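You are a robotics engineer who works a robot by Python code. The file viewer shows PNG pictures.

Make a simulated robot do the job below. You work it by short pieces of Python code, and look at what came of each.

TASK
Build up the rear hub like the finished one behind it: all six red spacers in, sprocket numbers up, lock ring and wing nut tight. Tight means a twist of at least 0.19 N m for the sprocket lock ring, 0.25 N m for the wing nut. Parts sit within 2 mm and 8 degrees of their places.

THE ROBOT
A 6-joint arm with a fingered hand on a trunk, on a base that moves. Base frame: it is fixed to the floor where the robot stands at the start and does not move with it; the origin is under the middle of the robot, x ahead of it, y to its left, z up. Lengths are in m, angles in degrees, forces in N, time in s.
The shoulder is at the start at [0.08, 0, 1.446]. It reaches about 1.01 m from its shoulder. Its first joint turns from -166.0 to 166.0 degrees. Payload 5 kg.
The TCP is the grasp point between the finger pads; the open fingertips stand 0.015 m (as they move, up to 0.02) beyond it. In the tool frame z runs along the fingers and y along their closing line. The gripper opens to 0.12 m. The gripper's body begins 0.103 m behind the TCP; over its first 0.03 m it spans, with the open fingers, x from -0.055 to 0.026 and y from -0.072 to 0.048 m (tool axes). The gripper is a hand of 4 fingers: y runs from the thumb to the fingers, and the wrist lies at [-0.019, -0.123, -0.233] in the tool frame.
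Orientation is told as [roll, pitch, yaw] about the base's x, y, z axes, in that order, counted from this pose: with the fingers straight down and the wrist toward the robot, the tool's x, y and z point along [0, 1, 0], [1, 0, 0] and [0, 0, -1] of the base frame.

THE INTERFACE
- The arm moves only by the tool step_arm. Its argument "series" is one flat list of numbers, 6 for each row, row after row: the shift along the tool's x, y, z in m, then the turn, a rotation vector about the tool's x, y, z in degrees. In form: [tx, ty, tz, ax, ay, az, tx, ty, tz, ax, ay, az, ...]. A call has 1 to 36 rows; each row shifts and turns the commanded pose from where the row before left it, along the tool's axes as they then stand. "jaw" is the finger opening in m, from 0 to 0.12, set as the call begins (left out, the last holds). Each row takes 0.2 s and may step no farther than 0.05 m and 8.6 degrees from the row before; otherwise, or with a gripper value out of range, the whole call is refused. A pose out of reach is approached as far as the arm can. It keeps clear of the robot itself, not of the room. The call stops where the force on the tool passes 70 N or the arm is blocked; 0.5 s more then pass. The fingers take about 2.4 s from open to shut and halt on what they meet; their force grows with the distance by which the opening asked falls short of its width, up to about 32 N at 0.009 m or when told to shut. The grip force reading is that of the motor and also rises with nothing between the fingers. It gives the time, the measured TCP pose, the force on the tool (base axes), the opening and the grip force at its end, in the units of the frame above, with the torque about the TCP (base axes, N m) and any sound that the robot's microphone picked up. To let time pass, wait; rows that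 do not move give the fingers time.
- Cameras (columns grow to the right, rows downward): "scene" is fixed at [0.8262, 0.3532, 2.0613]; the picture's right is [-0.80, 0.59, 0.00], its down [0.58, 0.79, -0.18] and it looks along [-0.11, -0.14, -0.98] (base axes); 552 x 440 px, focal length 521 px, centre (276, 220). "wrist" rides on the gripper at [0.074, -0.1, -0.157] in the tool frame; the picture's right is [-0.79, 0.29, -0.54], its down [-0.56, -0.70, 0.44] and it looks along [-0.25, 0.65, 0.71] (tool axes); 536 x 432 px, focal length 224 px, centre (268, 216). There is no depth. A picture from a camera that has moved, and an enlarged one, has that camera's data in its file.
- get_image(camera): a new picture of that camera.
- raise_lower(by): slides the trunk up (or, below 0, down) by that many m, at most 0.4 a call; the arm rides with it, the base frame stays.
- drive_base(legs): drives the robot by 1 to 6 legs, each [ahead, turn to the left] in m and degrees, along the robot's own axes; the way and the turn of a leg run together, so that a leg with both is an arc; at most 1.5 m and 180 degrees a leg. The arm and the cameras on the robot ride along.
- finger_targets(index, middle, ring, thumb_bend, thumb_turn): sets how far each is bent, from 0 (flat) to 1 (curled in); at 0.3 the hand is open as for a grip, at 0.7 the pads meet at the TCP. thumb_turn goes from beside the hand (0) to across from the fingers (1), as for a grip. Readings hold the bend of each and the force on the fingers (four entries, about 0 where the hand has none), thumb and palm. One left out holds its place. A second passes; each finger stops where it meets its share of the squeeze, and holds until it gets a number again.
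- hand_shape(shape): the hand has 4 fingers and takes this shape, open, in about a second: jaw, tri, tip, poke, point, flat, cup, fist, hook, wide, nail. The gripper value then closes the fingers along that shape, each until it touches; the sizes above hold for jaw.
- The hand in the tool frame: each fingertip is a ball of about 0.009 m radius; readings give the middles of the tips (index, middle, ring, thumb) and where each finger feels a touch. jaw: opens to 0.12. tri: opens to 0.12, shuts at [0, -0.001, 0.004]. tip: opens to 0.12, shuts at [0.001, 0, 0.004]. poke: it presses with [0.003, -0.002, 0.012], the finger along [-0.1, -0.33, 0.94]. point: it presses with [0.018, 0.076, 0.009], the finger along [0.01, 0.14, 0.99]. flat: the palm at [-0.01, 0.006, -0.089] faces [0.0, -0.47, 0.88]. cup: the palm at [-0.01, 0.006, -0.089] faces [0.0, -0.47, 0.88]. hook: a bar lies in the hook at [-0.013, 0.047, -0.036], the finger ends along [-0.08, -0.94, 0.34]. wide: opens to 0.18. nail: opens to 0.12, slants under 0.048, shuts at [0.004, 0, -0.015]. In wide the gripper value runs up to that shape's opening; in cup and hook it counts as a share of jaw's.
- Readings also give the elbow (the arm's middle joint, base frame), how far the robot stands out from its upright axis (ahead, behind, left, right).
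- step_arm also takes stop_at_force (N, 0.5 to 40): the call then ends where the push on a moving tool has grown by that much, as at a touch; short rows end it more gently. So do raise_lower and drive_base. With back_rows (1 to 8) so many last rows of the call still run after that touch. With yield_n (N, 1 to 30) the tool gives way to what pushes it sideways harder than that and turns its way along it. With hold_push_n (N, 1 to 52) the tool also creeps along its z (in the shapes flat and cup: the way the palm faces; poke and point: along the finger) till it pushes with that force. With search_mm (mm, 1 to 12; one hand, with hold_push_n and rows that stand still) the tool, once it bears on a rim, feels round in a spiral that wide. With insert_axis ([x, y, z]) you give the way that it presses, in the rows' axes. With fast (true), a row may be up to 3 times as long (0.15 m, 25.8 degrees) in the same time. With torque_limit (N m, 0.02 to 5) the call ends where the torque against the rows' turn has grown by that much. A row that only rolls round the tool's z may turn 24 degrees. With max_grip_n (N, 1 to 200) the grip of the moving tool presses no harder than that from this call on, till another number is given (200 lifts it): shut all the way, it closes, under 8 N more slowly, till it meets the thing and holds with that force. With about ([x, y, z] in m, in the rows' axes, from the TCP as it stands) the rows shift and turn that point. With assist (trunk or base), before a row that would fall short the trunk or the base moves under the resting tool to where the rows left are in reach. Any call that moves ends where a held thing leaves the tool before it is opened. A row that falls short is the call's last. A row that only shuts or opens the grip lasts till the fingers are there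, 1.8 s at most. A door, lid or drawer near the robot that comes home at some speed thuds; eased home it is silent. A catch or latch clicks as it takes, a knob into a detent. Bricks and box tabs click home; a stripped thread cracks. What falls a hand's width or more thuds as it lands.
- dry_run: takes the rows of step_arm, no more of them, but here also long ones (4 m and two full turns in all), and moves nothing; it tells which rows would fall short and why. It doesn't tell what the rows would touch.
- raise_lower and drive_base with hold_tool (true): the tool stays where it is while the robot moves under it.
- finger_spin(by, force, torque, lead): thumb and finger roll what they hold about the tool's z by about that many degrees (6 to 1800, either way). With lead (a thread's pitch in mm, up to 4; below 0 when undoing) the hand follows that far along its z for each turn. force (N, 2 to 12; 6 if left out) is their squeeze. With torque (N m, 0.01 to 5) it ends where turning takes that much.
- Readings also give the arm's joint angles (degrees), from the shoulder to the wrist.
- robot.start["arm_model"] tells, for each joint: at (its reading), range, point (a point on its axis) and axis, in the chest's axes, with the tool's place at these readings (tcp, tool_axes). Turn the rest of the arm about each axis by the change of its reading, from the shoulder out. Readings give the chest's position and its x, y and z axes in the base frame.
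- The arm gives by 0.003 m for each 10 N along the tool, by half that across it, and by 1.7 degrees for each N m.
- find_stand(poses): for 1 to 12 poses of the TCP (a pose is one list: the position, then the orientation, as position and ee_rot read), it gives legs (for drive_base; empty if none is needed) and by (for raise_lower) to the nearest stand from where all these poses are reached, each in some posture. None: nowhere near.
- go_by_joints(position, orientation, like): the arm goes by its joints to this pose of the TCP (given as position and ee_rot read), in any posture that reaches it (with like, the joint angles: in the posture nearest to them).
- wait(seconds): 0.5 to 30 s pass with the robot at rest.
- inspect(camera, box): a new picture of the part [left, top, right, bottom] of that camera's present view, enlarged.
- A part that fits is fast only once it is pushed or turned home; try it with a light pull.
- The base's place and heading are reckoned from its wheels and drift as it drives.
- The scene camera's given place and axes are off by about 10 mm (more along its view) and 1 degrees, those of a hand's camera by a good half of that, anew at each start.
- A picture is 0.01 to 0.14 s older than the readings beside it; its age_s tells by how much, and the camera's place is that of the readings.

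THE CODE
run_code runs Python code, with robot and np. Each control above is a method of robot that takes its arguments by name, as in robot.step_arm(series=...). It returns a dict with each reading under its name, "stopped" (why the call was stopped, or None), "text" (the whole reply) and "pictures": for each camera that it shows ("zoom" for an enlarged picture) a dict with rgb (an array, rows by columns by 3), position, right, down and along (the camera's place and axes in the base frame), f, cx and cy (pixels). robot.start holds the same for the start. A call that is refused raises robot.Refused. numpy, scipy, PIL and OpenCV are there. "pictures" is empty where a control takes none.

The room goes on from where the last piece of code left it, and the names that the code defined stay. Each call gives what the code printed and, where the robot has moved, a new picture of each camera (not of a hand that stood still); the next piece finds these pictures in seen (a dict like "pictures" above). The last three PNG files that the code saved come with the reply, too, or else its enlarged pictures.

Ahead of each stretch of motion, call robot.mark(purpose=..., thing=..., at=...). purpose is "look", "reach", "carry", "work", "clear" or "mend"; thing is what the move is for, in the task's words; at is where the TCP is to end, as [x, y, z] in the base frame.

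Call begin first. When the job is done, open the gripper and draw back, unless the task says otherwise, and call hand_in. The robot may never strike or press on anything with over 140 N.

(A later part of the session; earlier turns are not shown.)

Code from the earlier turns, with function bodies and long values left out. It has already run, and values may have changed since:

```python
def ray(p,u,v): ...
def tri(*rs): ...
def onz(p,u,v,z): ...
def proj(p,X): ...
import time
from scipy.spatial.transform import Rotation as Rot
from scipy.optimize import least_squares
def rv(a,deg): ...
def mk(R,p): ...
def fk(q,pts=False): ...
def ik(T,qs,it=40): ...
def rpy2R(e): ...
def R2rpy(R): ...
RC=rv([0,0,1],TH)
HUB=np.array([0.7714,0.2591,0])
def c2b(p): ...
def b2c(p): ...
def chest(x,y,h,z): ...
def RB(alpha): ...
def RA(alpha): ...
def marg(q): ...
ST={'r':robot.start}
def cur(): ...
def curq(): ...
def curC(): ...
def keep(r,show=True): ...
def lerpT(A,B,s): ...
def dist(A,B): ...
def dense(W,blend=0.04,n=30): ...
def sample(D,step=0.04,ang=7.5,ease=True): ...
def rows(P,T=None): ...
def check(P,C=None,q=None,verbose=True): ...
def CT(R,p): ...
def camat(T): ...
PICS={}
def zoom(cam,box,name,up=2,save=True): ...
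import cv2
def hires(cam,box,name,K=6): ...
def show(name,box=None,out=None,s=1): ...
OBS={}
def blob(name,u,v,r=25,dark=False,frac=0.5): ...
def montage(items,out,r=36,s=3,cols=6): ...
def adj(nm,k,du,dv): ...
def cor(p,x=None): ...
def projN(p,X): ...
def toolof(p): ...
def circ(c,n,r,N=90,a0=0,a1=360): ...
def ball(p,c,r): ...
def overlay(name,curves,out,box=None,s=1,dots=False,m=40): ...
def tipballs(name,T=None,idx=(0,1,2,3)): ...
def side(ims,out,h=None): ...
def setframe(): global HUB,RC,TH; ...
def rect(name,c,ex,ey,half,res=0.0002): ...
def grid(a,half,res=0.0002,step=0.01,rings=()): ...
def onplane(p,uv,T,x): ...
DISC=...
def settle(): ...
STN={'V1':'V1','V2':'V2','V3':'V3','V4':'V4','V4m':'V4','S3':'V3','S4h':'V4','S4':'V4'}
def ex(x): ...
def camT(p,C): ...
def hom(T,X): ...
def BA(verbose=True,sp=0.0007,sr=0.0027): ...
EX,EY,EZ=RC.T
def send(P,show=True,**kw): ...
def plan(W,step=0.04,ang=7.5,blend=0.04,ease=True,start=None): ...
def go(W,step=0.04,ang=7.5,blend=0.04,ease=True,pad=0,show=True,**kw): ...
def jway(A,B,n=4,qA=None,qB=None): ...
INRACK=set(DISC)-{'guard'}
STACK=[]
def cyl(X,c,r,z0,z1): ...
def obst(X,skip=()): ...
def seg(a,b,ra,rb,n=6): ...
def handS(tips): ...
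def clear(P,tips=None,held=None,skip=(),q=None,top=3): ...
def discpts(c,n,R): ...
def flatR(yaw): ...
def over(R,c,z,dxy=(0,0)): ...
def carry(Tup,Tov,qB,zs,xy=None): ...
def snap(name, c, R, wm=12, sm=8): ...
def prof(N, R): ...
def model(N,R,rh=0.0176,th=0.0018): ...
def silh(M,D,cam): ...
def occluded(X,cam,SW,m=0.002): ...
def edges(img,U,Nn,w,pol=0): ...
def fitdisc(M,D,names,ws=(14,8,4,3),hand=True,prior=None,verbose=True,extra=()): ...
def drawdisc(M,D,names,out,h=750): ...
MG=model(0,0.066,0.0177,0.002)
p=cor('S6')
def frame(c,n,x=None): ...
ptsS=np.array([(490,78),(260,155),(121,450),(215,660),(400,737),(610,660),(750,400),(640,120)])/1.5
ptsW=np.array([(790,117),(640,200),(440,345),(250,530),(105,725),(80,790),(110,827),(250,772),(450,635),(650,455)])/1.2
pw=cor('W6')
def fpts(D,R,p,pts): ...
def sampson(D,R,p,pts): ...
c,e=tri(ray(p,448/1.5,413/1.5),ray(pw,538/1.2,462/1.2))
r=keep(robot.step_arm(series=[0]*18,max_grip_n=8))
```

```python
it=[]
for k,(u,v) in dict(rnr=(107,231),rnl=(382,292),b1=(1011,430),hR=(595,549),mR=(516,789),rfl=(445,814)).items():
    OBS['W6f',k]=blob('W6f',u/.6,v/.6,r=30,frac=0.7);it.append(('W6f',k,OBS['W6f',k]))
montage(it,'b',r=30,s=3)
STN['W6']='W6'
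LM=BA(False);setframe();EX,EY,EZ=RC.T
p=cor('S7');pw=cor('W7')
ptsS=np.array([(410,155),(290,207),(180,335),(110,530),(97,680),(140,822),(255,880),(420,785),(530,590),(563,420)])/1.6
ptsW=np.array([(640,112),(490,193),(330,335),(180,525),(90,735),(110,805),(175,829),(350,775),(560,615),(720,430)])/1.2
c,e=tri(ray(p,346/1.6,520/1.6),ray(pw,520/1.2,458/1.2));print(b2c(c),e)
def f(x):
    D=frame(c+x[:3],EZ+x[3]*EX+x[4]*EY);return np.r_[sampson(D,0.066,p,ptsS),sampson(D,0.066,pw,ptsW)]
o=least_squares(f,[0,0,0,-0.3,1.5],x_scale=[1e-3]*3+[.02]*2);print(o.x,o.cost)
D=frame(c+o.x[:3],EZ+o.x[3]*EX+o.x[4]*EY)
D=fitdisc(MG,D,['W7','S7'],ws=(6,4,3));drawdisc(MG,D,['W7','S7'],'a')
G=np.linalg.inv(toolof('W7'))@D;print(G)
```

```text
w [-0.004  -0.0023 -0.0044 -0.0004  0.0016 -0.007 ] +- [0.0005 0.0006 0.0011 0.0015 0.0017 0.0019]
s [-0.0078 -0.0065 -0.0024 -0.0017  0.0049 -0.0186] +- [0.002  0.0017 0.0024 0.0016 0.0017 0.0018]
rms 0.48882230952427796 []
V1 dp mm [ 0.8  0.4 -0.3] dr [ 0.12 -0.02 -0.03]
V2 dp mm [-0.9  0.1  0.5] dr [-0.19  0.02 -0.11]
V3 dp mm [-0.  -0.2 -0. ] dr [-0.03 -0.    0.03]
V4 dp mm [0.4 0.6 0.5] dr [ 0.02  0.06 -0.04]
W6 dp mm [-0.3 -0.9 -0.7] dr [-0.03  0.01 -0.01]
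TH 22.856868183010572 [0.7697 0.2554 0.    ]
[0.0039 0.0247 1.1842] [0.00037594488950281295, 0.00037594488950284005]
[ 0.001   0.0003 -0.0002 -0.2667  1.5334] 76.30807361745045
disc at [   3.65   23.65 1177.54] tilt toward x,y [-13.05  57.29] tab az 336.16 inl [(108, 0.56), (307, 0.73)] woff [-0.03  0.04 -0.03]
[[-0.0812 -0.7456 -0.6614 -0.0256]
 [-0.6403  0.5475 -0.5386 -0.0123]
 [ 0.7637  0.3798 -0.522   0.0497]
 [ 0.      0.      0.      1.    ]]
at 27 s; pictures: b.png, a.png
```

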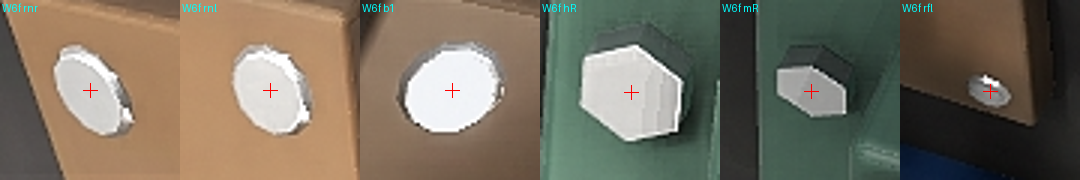

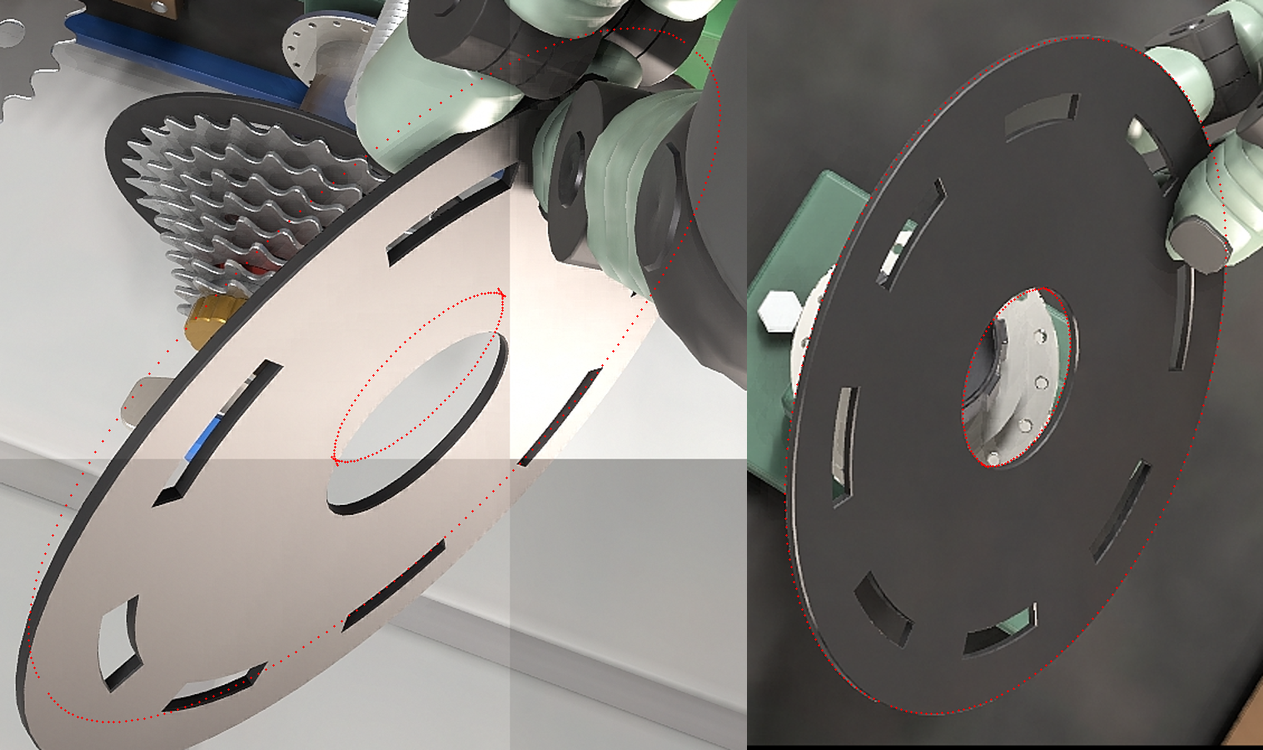

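```python
def fitdisc(M,D,names,ws=(14,8,4,3),hand=True,prior=None,verbose=True,extra=(),wsig=0.00015):
    cams=[cor(n) for n in names];imgs=[cv2.GaussianBlur(c['rgb'].astype(np.float32),(0,0),0.8) for c in cams];D0=D.copy()
    SW=[]
    if hand:
        S=handS(PICS[names[0]]['tips']);wn=[n for n in names if PICS[n]['cam']=='wrist'];Tt=toolof(wn[0]) if wn else cur()
        SW=list(np.c_[hom(Tt,S[:,:3]),S[:,3]])
    SW+=list(extra)
    pr=np.array([.01,.01,.01,.3,.3,.2 if M['N'] else 1e-5]) if prior is None else np.array(prior)
    for w in ws:
        dat=[]
        for cam,img in zip(cams,imgs):
            P,n=silh(M,D,cam);X=hom(D,P);U=projN(cam,X)
            tg=projN(cam,hom(D,P+np.c_[-n[:,1],n[:,0],n[:,2]]*1e-4))-U;Nn=np.c_[tg[:,1],-tg[:,0]];Nn/=np.linalg.norm(Nn,axis=1)[:,None]
            ok=(U[:,0]>w+2)&(U[:,1]>w+2)&(U[:,0]<img.shape[1]-w-2)&(U[:,1]<img.shape[0]-w-2)&~occluded(X,cam,SW)
            if ok.sum()==0: continue
            ww=w*(1.6 if cam['cam']=='wrist' else 1);off,g=edges(img,U[ok],Nn[ok],ww);k=g>8
            dat.append((cam,P[ok][k],(U[ok]+Nn[ok]*off[:,None])[k],Nn[ok][k],np.minimum(1,g[k]/30),n[ok][k],M['hole'][ok][k]))
        def f(x,det=False):
            E=D@ex(x[:6]);r=[]
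            for cam,P,U,Nn,wt,n,h in dat:
                wr=cam['cam']=='wrist';b=np.where(h,x[9+2*wr],x[10+2*wr])
                X=hom(E,P+n*b[:,None])+(x[6:9] if wr else 0);r.append(((projN(cam,X)-U)*Nn).sum(1)*wt/(1.6 if wr else 1))
            if det: return r
            d=np.linalg.inv(D0)@E;r=np.concatenate(r);s=max(0.8,w/4)
            r=np.sign(r)*s*np.sqrt(np.log1p((r/s)**2))
            return np.r_[r,np.r_[d[:3,3],Rot.from_matrix(d[:3,:3]).as_rotvec()]/pr,x[6:9]/wsig,x[9:]/0.0003]
        o=least_squares(f,np.zeros(13),x_scale=1e-3,diff_step=None,max_nfev=40);r=f(o.x,True);D=D@ex(o.x[:6])
    if verbose: print(descr(D),'inl',[(len(a),round(float((np.abs(a)<1.2).mean()),2)) for a in r],'woff',(o.x[6:9]*1000).round(2),'bias',(o.x[9:]*1000).round(2))
    return D
def descr(D):
    n=RC.T@D[:3,2];e=RC.T@D[:3,0]
    return 'at %s tilt %s az %.2f'%((b2c(D[:3,3])*1000).round(2),np.degrees(np.arctan2(n[:2],n[2])).round(2),np.degrees(np.arctan2(e[1],e[0]))%360)
D=frame(c+o.x[:3],EZ+o.x[3]*EX+o.x[4]*EY)
D=fitdisc(MG,D,['W7','S7'],ws=(6,4,3));drawdisc(MG,D,['W7','S7'],'a')
for k in('axle','hL','rfl','cap'): print(k,b2c(LM[k]))
def level(D,z,az=None,dxy=(0,0),spin=0):
    n=D[:3,2];ax=np.cross(n,EZ);R=rv(ax,np.degrees(np.arctan2(np.linalg.norm(ax),n[2])))@D[:3,:3] if np.linalg.norm(ax)>1e-9 else D[:3,:3]
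    if az is not None: R=RC@rv([0,0,1],az)
    return mk(rv([0,0,1],spin)@R,c2b([dxy[0],dxy[1],z]))
def movedisc(D,Ds,n=4):
    # tool waypoints that take the held part from D through the poses Ds
    G=np.linalg.inv(D)@ST['cmd'];W=[];A=D
    for B in Ds:
        W+=[lerpT(A,B,s)@G for s in np.linspace(0,1,n+1)[1:]];A=B
    return W
W=movedisc(D,[level(D,1.155)],6);P=plan(W,step=0.015,ang=4.5,blend=0.01);check(P)
Gc=np.linalg.inv(ST['cmd'])@D;held=hom(Gc,discpts([0,0,0],[0,0,1],0.066));clear(P,held=held)
```

```text
at [   4.16   23.83 1183.63] tilt [-13.81  57.15] az 336.37 inl [(230, 0.93), (312, 0.89)] woff [-0.26  0.74 -0.03] bias [-0.07 -0.31 -0.09 -0.3 ]
axle [0.     0.     1.1388]
hL [0.     0.0403 0.9712]
rfl [ 0.2776 -0.1367  0.968 ]
cap [ 0.2101 -0.0396  1.141 ]
rows 15 margin 11 err 0.0 maxdq 5.4 end q [ -28.    2.  136.   17.  -99. -116.]
clear: [(('held', 'axle'), 21.0, 14), (('hand', 'axle'), 38.7, 0), (('held', 'body'), 51.5, 0)]
at 27 s; pictures: a.png
```

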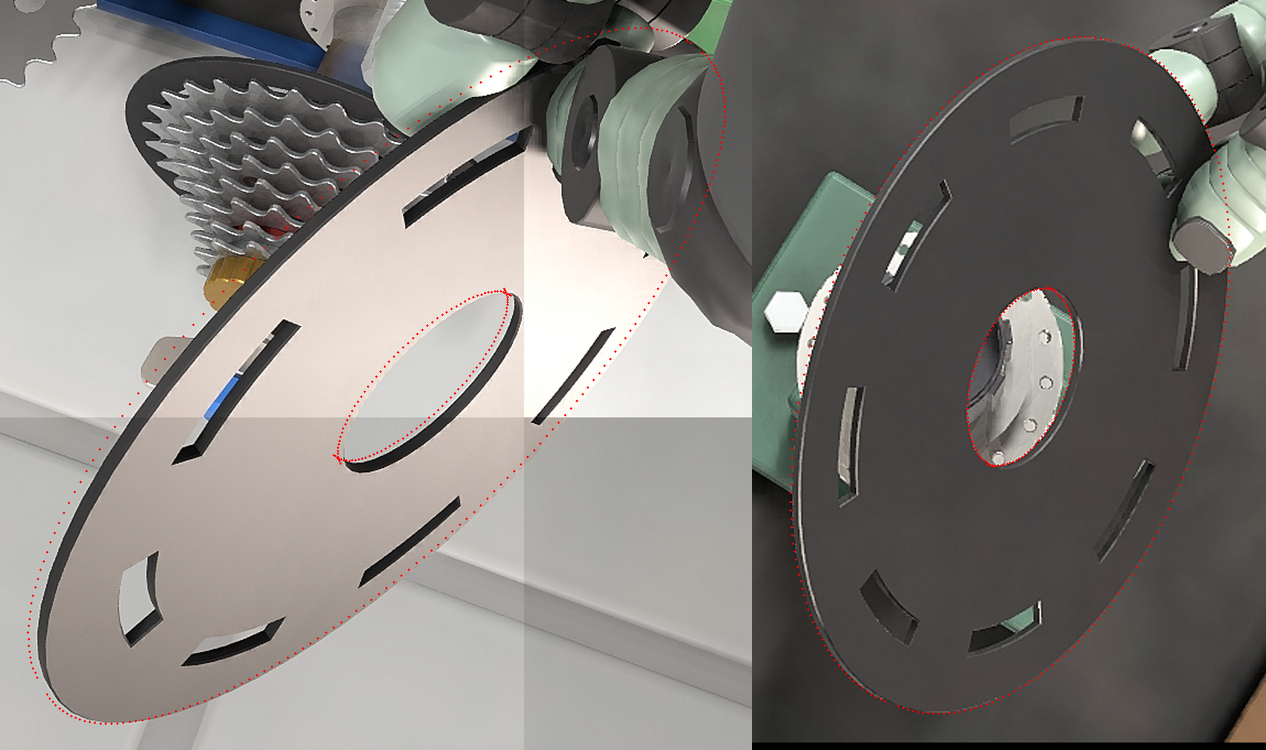

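```python
W=movedisc(D,[level(D,1.157)],6);P=plan(W,step=0.015,ang=4.5,blend=0.01)
robot.mark(purpose='carry',thing='spoke guard disc',at=[float(x) for x in P[-1][:3,3]])
Gc=np.linalg.inv(ST['cmd'])@D
r=send(P);print(r['fingertips'],r.get('touch'),r['gripper_force'])
D=ST['cmd']@Gc
snap('8',D[:3,3],0.07)
D=fitdisc(MG,D,['W8','S8'],ws=(24,14,8,4,3));drawdisc(MG,D,['W8','S8'],'a')
```

```text
t 30.6 pos [0.7121, 0.2453, 1.1554] cart [-0.057   0.0131  1.1554] rot [-51.6, 32.8, 121.5] F [-0.2, 1.0, -1.0] T [0.02, 0.0, -0.01] w 0.0 ff [3.0, 7.6, 0.1, 0.0, 10.3, 0.1]  
   err mm [ 0.8 -0.3 -0. ] deg [-0.21 -0.49 -0.08]
[[0.0112, -0.0005, 0.004], [-0.0092, 0.0112, 0.0082], [-0.0345, -0.0048, -0.0785], [-0.0118, -0.0009, -0.0008]] [[0.0067, -0.0026, -0.0028], [-0.013, 0.0079, 0.0058], None, [-0.0089, 0.0047, 0.0023]] 7.9
at [   1.83    0.59 1152.48] tilt [ 1.3  -4.49] az 319.11 inl [(149, 0.46), (268, 0.91)] woff [ 0.03 -0.05  0.01] bias [ 0.34 -0.58 -0.09  0.15]
at 31 s; pictures: scene, wrist, a.png
```

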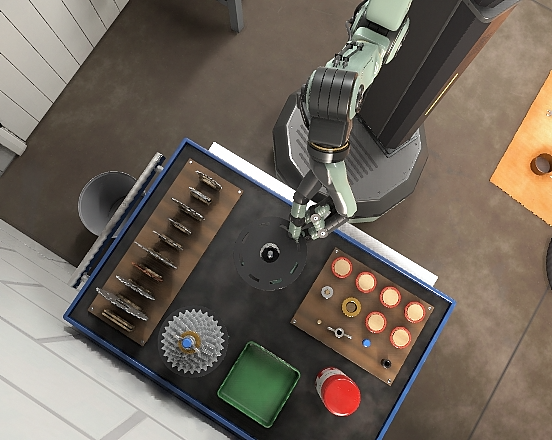

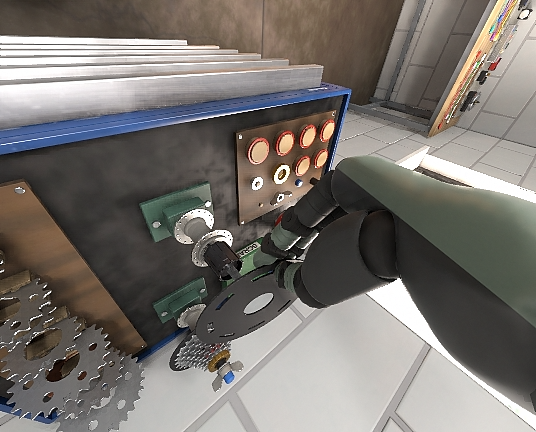

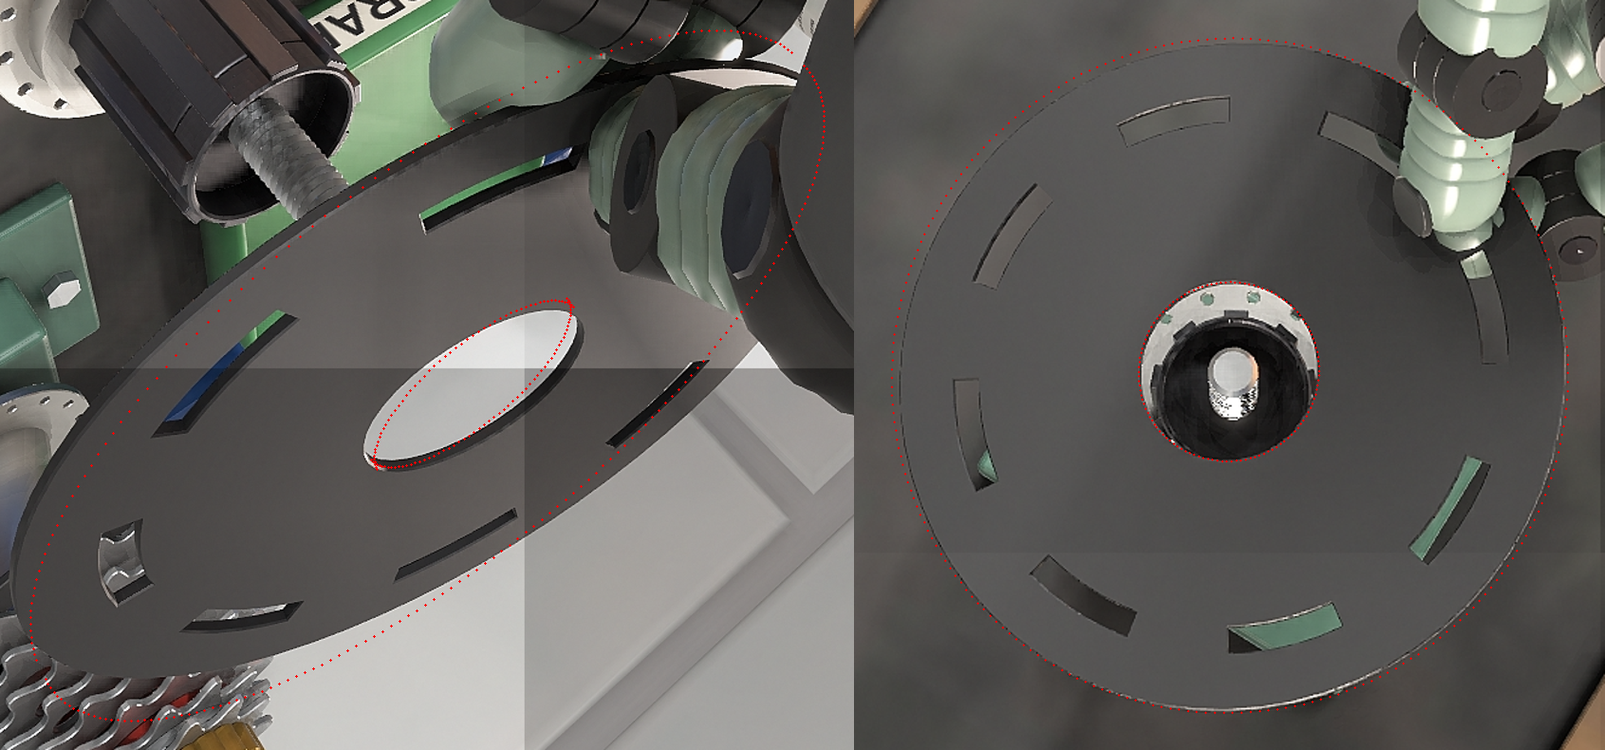

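```python
def score(M,D,names):
    s=[]
    for n in names:
        cam=cor(n);img=PICS[n].setdefault('blur',cv2.GaussianBlur(cam['rgb'].astype(np.float32),(0,0),0.8))
        P,nn=silh(M,D,cam);U=projN(cam,hom(D,P));tg=projN(cam,hom(D,P+np.c_[-nn[:,1],nn[:,0],nn[:,2]]*1e-4))-U;Nn=np.c_[tg[:,1],-tg[:,0]];Nn/=np.linalg.norm(Nn,axis=1)[:,None]
        off,g=edges(img,U,Nn,5);s.append(np.mean(np.minimum(g/25,1)*np.exp(-0.5*(off/2.5)**2)))
    return sum(s)
def multifit(M,D,names,tl=10,**kw):
    best=None
    for a,b in((0,0),(tl,0),(-tl,0),(0,tl),(0,-tl)):
        E=D.copy();E[:3,:3]=Rot.from_rotvec(np.radians(a*EX+b*EY)).as_matrix()@D[:3,:3]
        E=fitdisc(M,E,names,ws=(24,14,8,5),verbose=False,**kw);s=score(M,E,names)
        if best is None or s>best[0]: best=(s,E)
    return fitdisc(M,best[1],names,ws=(5,3,3),**kw)
MG=model(0,0.0657,0.0178,0.0017)
t=time.time();D=multifit(MG,D,['W8','S8']);drawdisc(MG,D,['W8','S8'],'a');print(time.time()-t)
hires('wrist',[0,100,345,300],'W8f');STN['W8f']='W8'
show('W8f',(800,0,2070,1100),'b',1.1)
```

```text
at [   1.86    0.62 1152.36] tilt [  1.97 -10.82] az 319.21 inl [(271, 0.99), (324, 0.91)] woff [ 0.27 -0.31  0.01] bias [0.22 0.17 0.16 0.2 ]
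6.847726345062256
at 31 s; pictures: a.png, b.png
```

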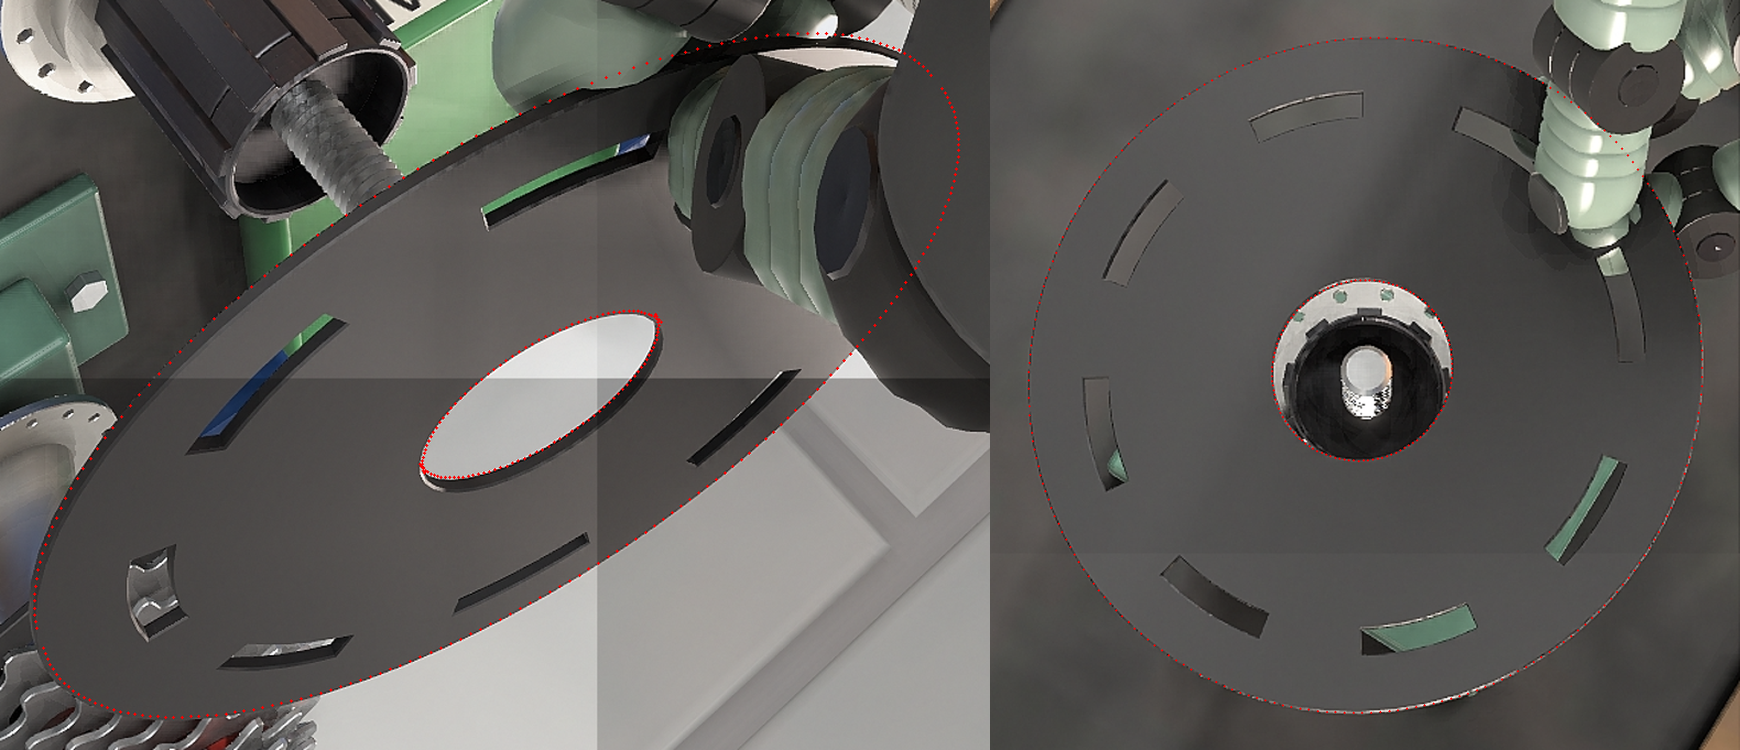

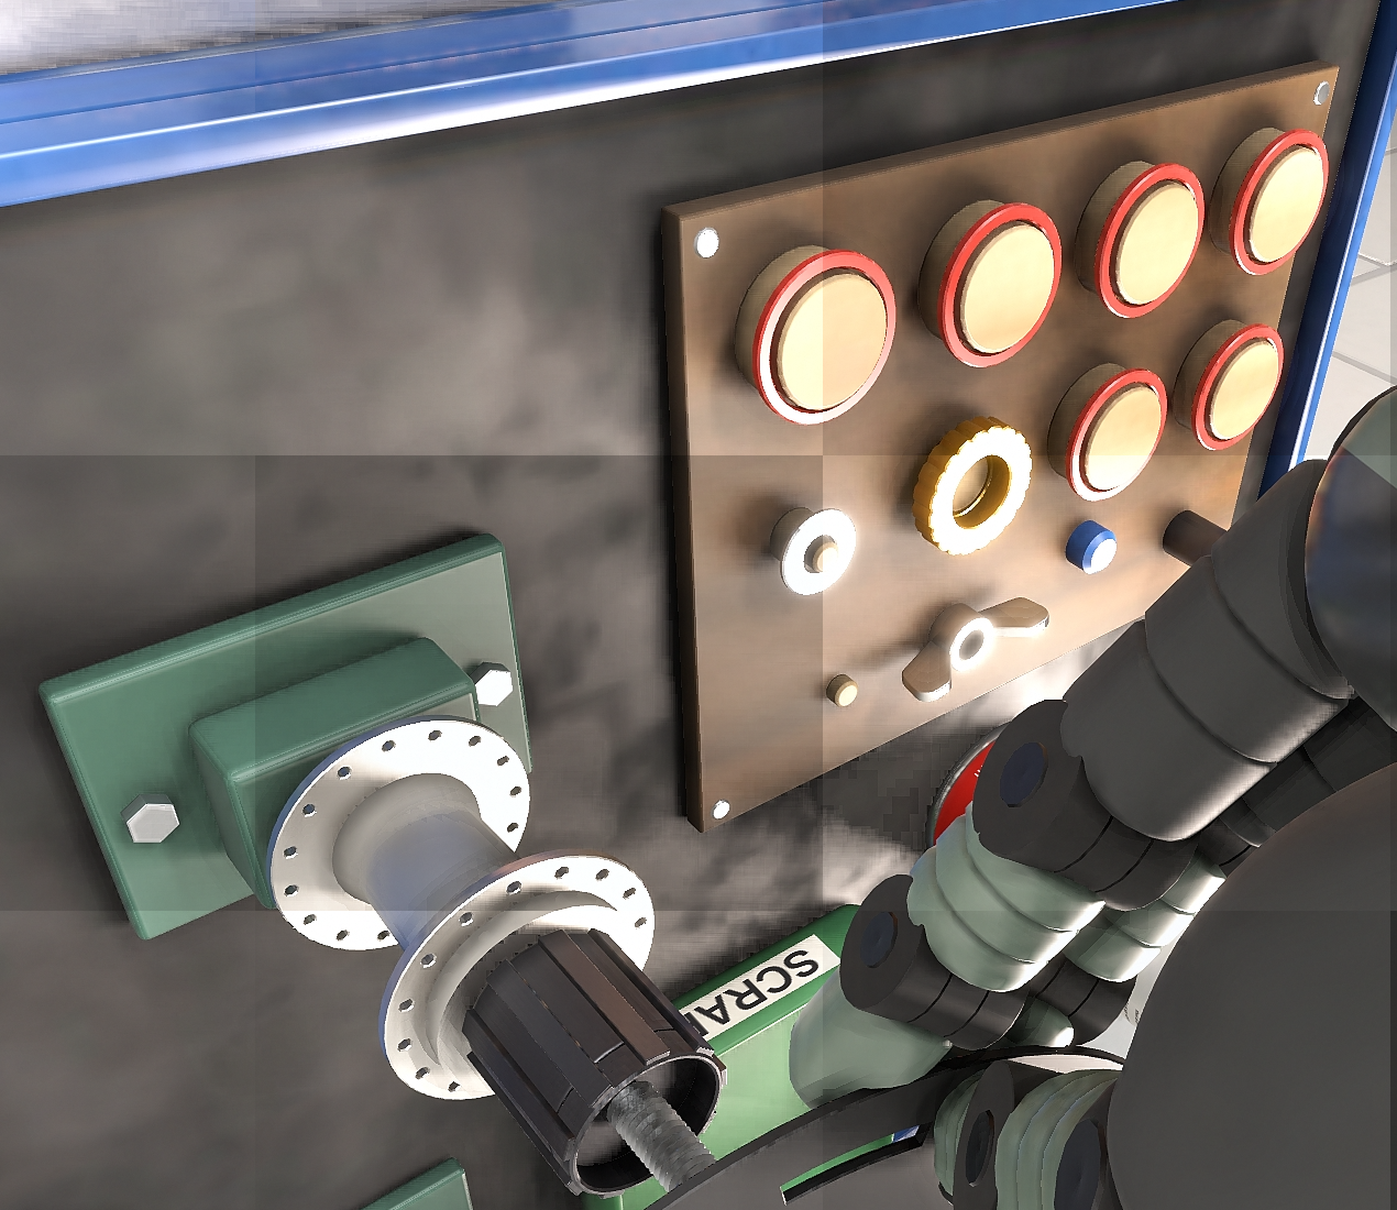

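```python
it=[]
for k,(u,v) in dict(b1=(707,243),b2=(1321,93),b4=(721,809),hR=(153,822),hL=(494,686),peg=(845,691),rnl=(-748,587)).items():
    OBS['W8f',k]=blob('W8f',u/1.1+800,v/1.1,r=36,frac=0.75);it.append(('W8f',k,OBS['W8f',k]))
del OBS['W8f','peg']
montage(it,'b',r=36,s=3,cols=7)
LM=BA(False);setframe();EX,EY,EZ=RC.T
for k in('axle','hL','rfl','cap','b1','b2'): print(k,b2c(LM[k]))
def spl(z,r1=0.0171,r0=0.016,a0=-90+20,w=8.0):
    P=[]
    for k in range(9):
        a=a0+40*k
        for t,r in [(a-w,r0),(a-w,r1),(a,r1),(a+w,r1),(a+w,r0),(a+20,r0)]: P.append(c2b([r*np.cos(np.radians(t)),r*np.sin(np.radians(t)),z]))
    return np.array(P+P[:1])
ZT=LM['axle'][2]-0.0398
side([overlay(n,[spl(ZT),circ(c2b([0,0,ZT]),EZ,0.015),circ(c2b([0,0,ZT-0.0347]),EZ,0.022)],None,s='fit',m=10) for n in('S1','W8f','V2')],'a',h=620);print(ZT)
```

```text
w [-0.004  -0.0025 -0.0044 -0.0005  0.0015 -0.007 ] +- [0.0005 0.0005 0.0009 0.0014 0.0015 0.0017]
s [-0.0079 -0.0066 -0.0026 -0.0018  0.0049 -0.0189] +- [0.0019 0.0017 0.0022 0.0015 0.0017 0.0016]
rms 0.4851390019637052 []
V1 dp mm [ 0.8  0.2 -0.1] dr [ 0.11 -0.02 -0.02]
V2 dp mm [-0.9 -0.   0.7] dr [-0.2   0.02 -0.11]
V3 dp mm [ 0.  -0.1 -0. ] dr [-0.03 -0.01  0.03]
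V4 dp mm [0.3 0.5 0.7] dr [ 0.01  0.05 -0.04]
W6 dp mm [-0.1 -0.8 -0.3] dr [-0.03  0.02  0.01]
W8 dp mm [-0.2  0.2 -0.8] dr [ 0.02  0.01 -0.03]
TH 22.88141265617942 [0.7697 0.2554 0.    ]
axle [0.     0.     1.1391]
hL [0.     0.0403 0.9715]
rfl [ 0.2776 -0.1367  0.9684]
cap [ 0.2101 -0.0396  1.1413]
b1 [-0.0932  0.1075  0.9684]
b2 [-0.0928  0.3334  0.9684]
1.0993018658536011
at 31 s; pictures: b.png, a.png
```

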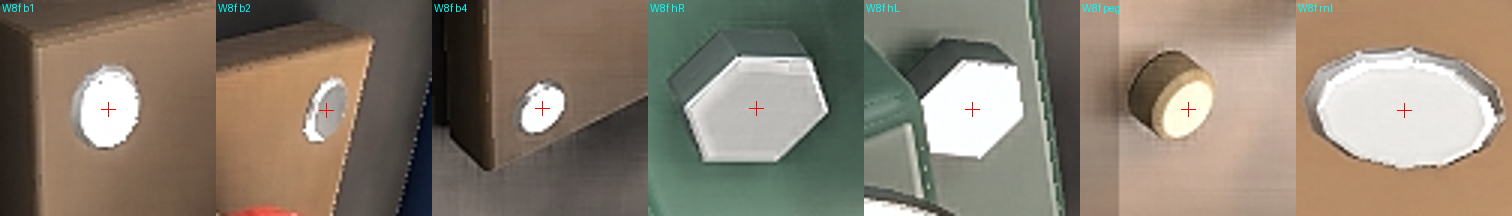

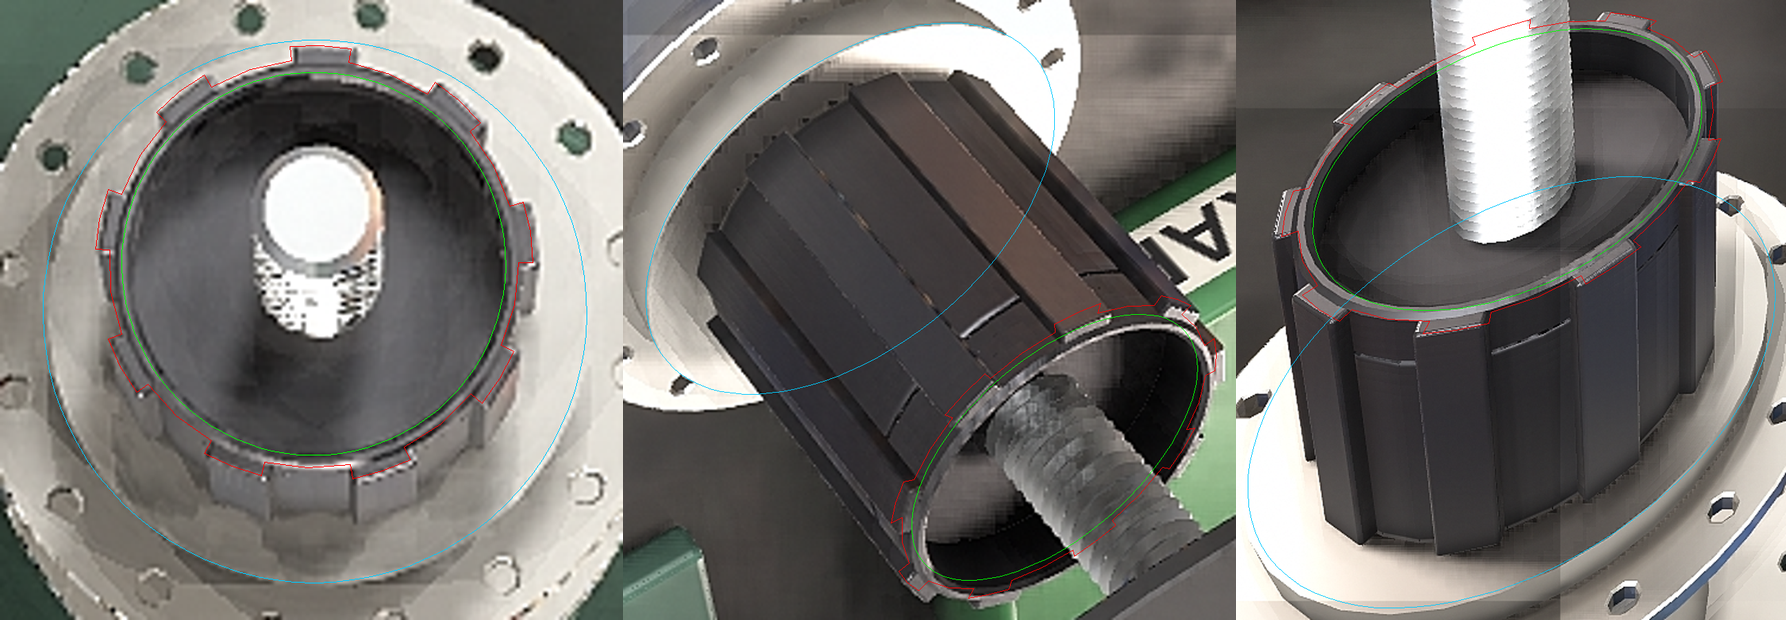

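```python
HUB=HUB+RC@np.array([0.00005,0.0002,0]);ZT=1.0993;ZS=1.0646;ZB=0.9674
def obst(X,skip=()):
    D={'table':np.where((X[:,0]>-0.17)&(X[:,1]>-0.31)&(X[:,1]<0.39),X[:,2]-0.968,1),'wall':0.343-X[:,0],
       'model':np.min([cyl(X,(0.21,-0.04),r,z0,z1) for r,z0,z1 in((0.066,1.063,1.069),(0.05,1.063,1.077),(0.04,1.063,1.089),(0.03,1.063,1.145),(0.03,0.96,1.063))],axis=0),
       'axle':cyl(X,(0,0),0.005,1.09,1.1391),'body':np.minimum(cyl(X,(0,0),0.0172,1.06,ZT),cyl(X,(0,0),0.029,0.96,1.063)),
       'can':cyl(X,(0.145,0.24),0.04,0.96,1.14),'tray':cyl(X,(0.2,0.12),0.075,0.96,0.99)}
    for i,(r,z) in enumerate(STACK): D['st%d'%i]=cyl(X,(0,0),r,z-0.001,z+0.001)
    for k in INRACK:
        x,R,_=DISC[k];a=np.hypot(X[:,1]+0.1992,X[:,2]-ZB-R)-R;b=np.abs(X[:,0]-x)-0.001
        D['rack%s'%k]=np.where(a>0,np.hypot(a,b),b)
    return {k:v for k,v in D.items() if k not in skip}
D=fitdisc(MG,D,['W8','S8'],ws=(8,5,3))
CNT=[8]
def look(M,D,draw=True,multi=False,R=None,**kw):
    CNT[0]+=1;n=str(CNT[0]);snap(n,D[:3,3],(R or M['R'])+0.003);names=['W'+n,'S'+n]
    D=multifit(M,D,names,**kw) if multi else fitdisc(M,D,names,ws=(12,7,4,3),**kw)
    if draw: drawdisc(M,D,names,'a',h=620)
    return D
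def shift(D,Ds,n=4,step=0.015,ang=4.5,blend=0.005,chk=None,**kw):
    if isinstance(Ds,np.ndarray): Ds=[Ds]
    Gc=np.linalg.inv(ST['cmd'])@D;P=plan(movedisc(D,Ds,n),step=step,ang=ang,blend=blend);m,e=check(P,verbose=False);assert m>1 and e<1e-3
    r=send(P+[P[-1]]*kw.pop('pad',0),**kw);return ST['cmd']@Gc
D=shift(D,[level(D,1.135),level(D,1.106)]);print(ST['r']['fingertips'])
D=look(MG,D,multi=True,tl=6)
```

```text
at [   1.77    0.38 1152.24] tilt [  1.96 -10.81] az 319.19 inl [(271, 0.97), (324, 0.91)] woff [ 0.2  -0.24  0.01] bias [0.22 0.2  0.15 0.22]
t 32.4 pos [0.7106, 0.2426, 1.1042] cart [-0.0595  0.011   1.1042] rot [-51.5, 43.7, 121.5] F [-0.9, -0.6, -0.6] T [0.02, -0.03, 0.02] w 0.0 ff [2.5, 6.8, 0.1, 0.1, 9.1, 0.0]  
   err mm [ 0.2 -2.  -0.5] deg [-0.18 -0.12 -0.09]
[[0.0117, 0.0014, 0.0041], [-0.0092, 0.0112, 0.0082], [-0.0345, -0.0048, -0.0785], [-0.0122, -0.0018, -0.0003]]
at [   0.75   -2.02 1102.11] tilt [ 2.13 -4.19] az 318.85 inl [(234, 0.78), (323, 0.93)] woff [ 0.21 -0.28  0.01] bias [0.11 0.04 0.18 0.32]
at 32 s; pictures: scene, wrist, a.png
```

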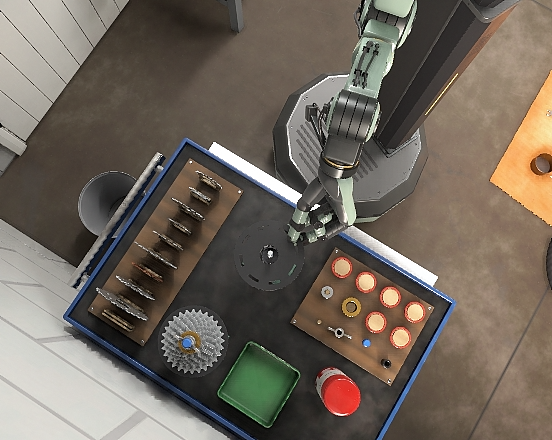

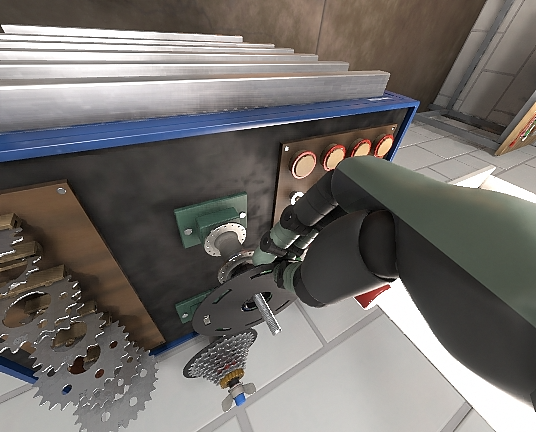

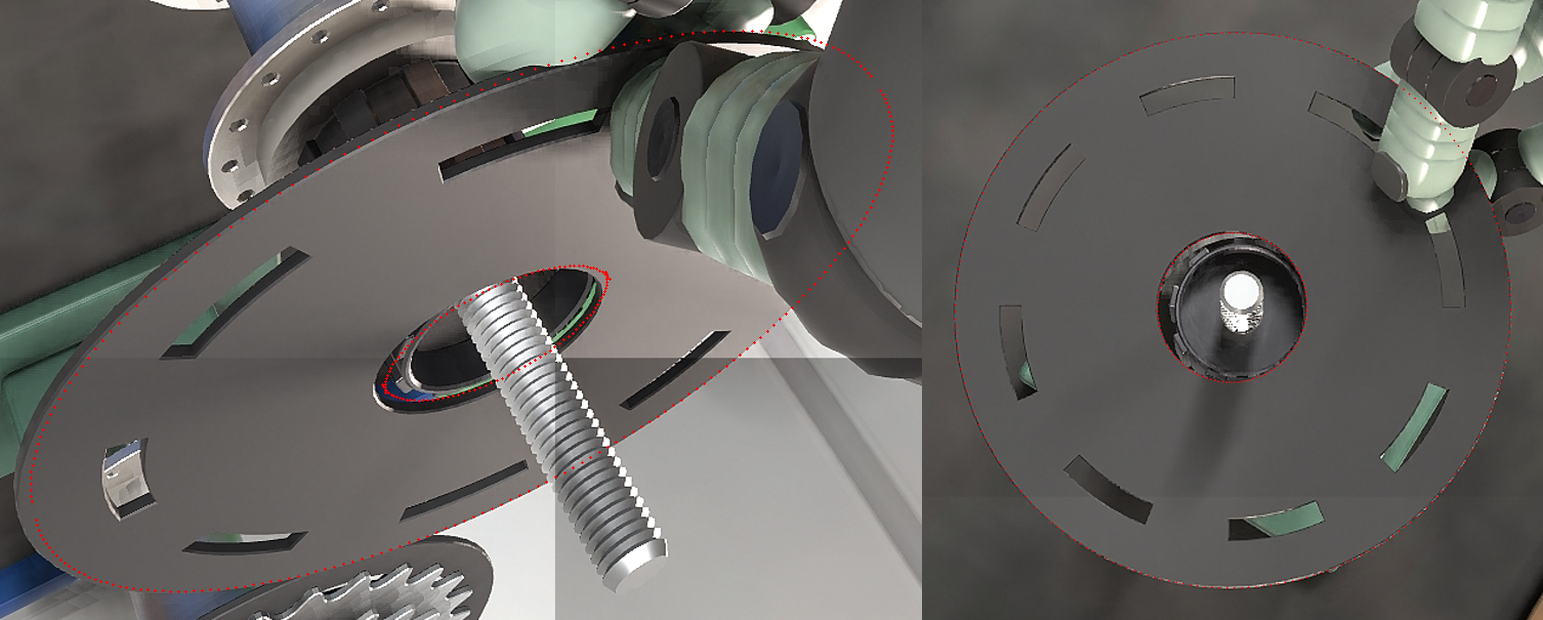

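```python
import functools
_fd=fitdisc
def fitdisc(*a,**k):
    k.setdefault('wsig',0.0006);return _fd(*a,**k)
D=fitdisc(MG,D,['W9','S9'],ws=(12,8,5,3))
D=shift(D,level(D,1.1025),step=0.004,ang=2.5);print(ST['r']['fingertips'])
D=look(MG,D)
```

```text
at [   0.73   -2.02 1101.89] tilt [ 1.86 -4.24] az 318.84 inl [(230, 0.73), (321, 0.92)] woff [ 0.48 -0.54  0.01] bias [0.1  0.06 0.25 0.02]
t 33.4 pos [0.7081, 0.2448, 1.1021] cart [-0.0609  0.014   1.1021] rot [-53.4, 48.0, 120.1] F [-0.3, 1.2, -0.5] T [-0.01, 0.04, -0.01] w 0.0 ff [2.7, 6.5, 0.1, 0.1, 8.7, 0.0]  
   err mm [-0.5 -1.1 -0.1] deg [-0.01 -0.18 -0.12]
[[0.0117, 0.0014, 0.0041], [-0.0092, 0.0112, 0.0082], [-0.0345, -0.0048, -0.0785], [-0.0114, -0.0017, -0.0001]]
at [  -0.85    0.52 1101.2 ] tilt [ 1.32 -2.05] az 318.79 inl [(274, 0.78), (322, 0.83)] woff [ 0.49 -0.35  0.02] bias [ 0.22 -0.02 -0.02 -0.17]
at 33 s; pictures: scene, wrist, a.png
```

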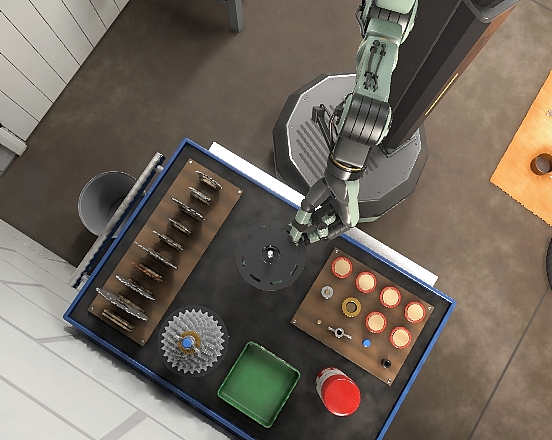

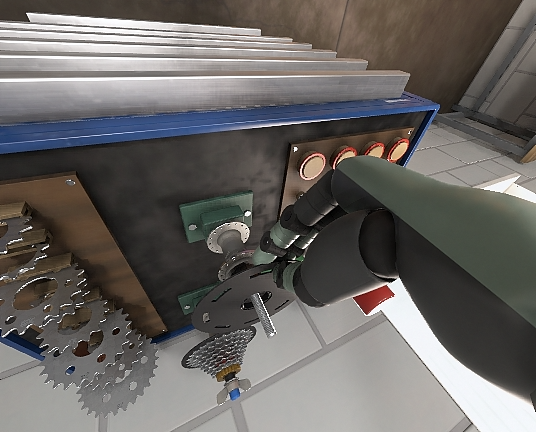

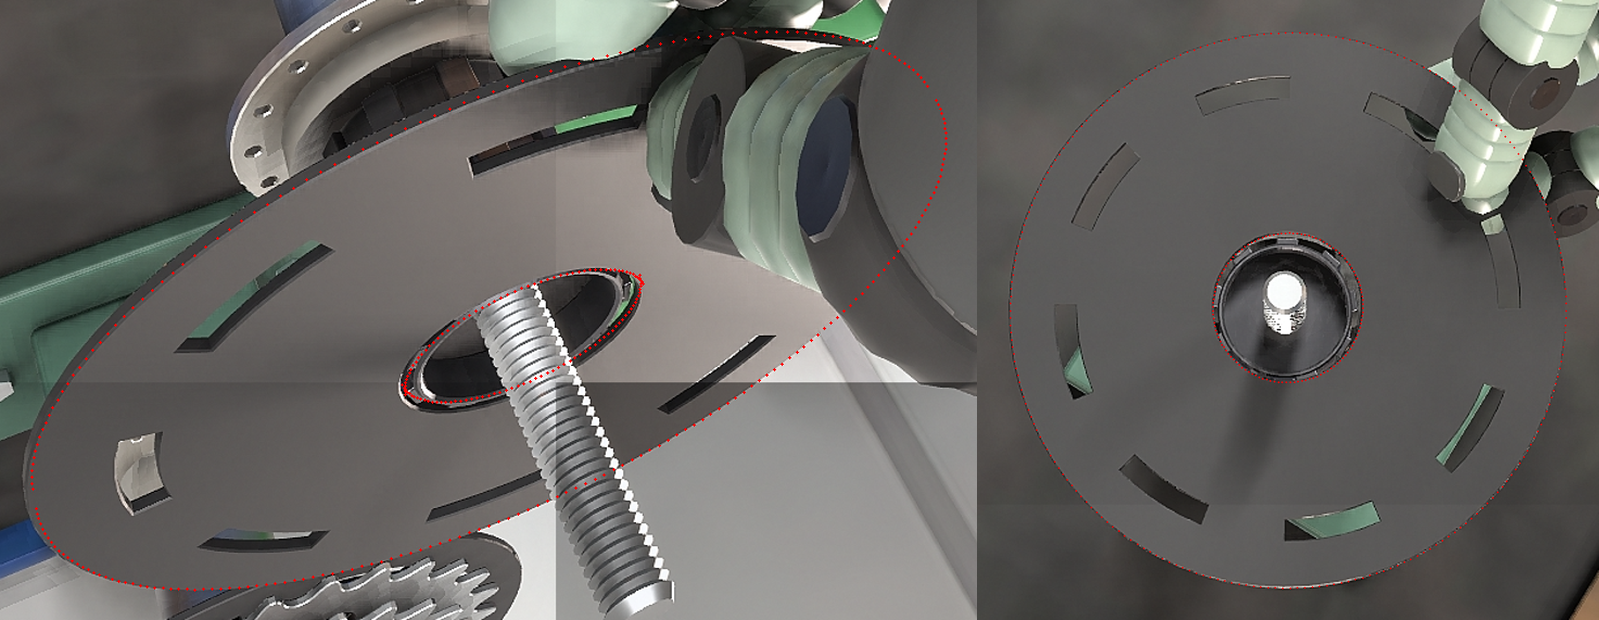

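```python
D=shift(D,[level(D,1.1012),level(D,1.094)],step=0.002,ang=1.5,blend=0.0005,stop_at_force=4);print(ST['r']['fingertips'])
D=look(MG,D)
```

```text
t 35.3 pos [0.7095, 0.245, 1.0933] cart [-0.0596  0.0137  1.0933] rot [-54.7, 50.3, 119.2] F [0.0, 0.7, -0.7] T [0.01, 0.0, -0.01] w 0.0 ff [2.8, 6.3, 0.0, 0.0, 8.7, 0.0]  
   err mm [ 0.  -0.9  0.2] deg [-0.15  0.02 -0.04]
[[0.0117, 0.0014, 0.0041], [-0.0092, 0.0112, 0.0082], [-0.0345, -0.0048, -0.0785], [-0.0114, -0.0017, -0.0001]]
at [   0.28    0.17 1092.7 ] tilt [ 0.44 -0.71] az 318.77 inl [(271, 0.73), (329, 0.83)] woff [ 0.26 -0.28  0.04] bias [ 0.31 -0.03 -0.31 -0.09]
at 35 s; pictures: scene, wrist, a.png
```

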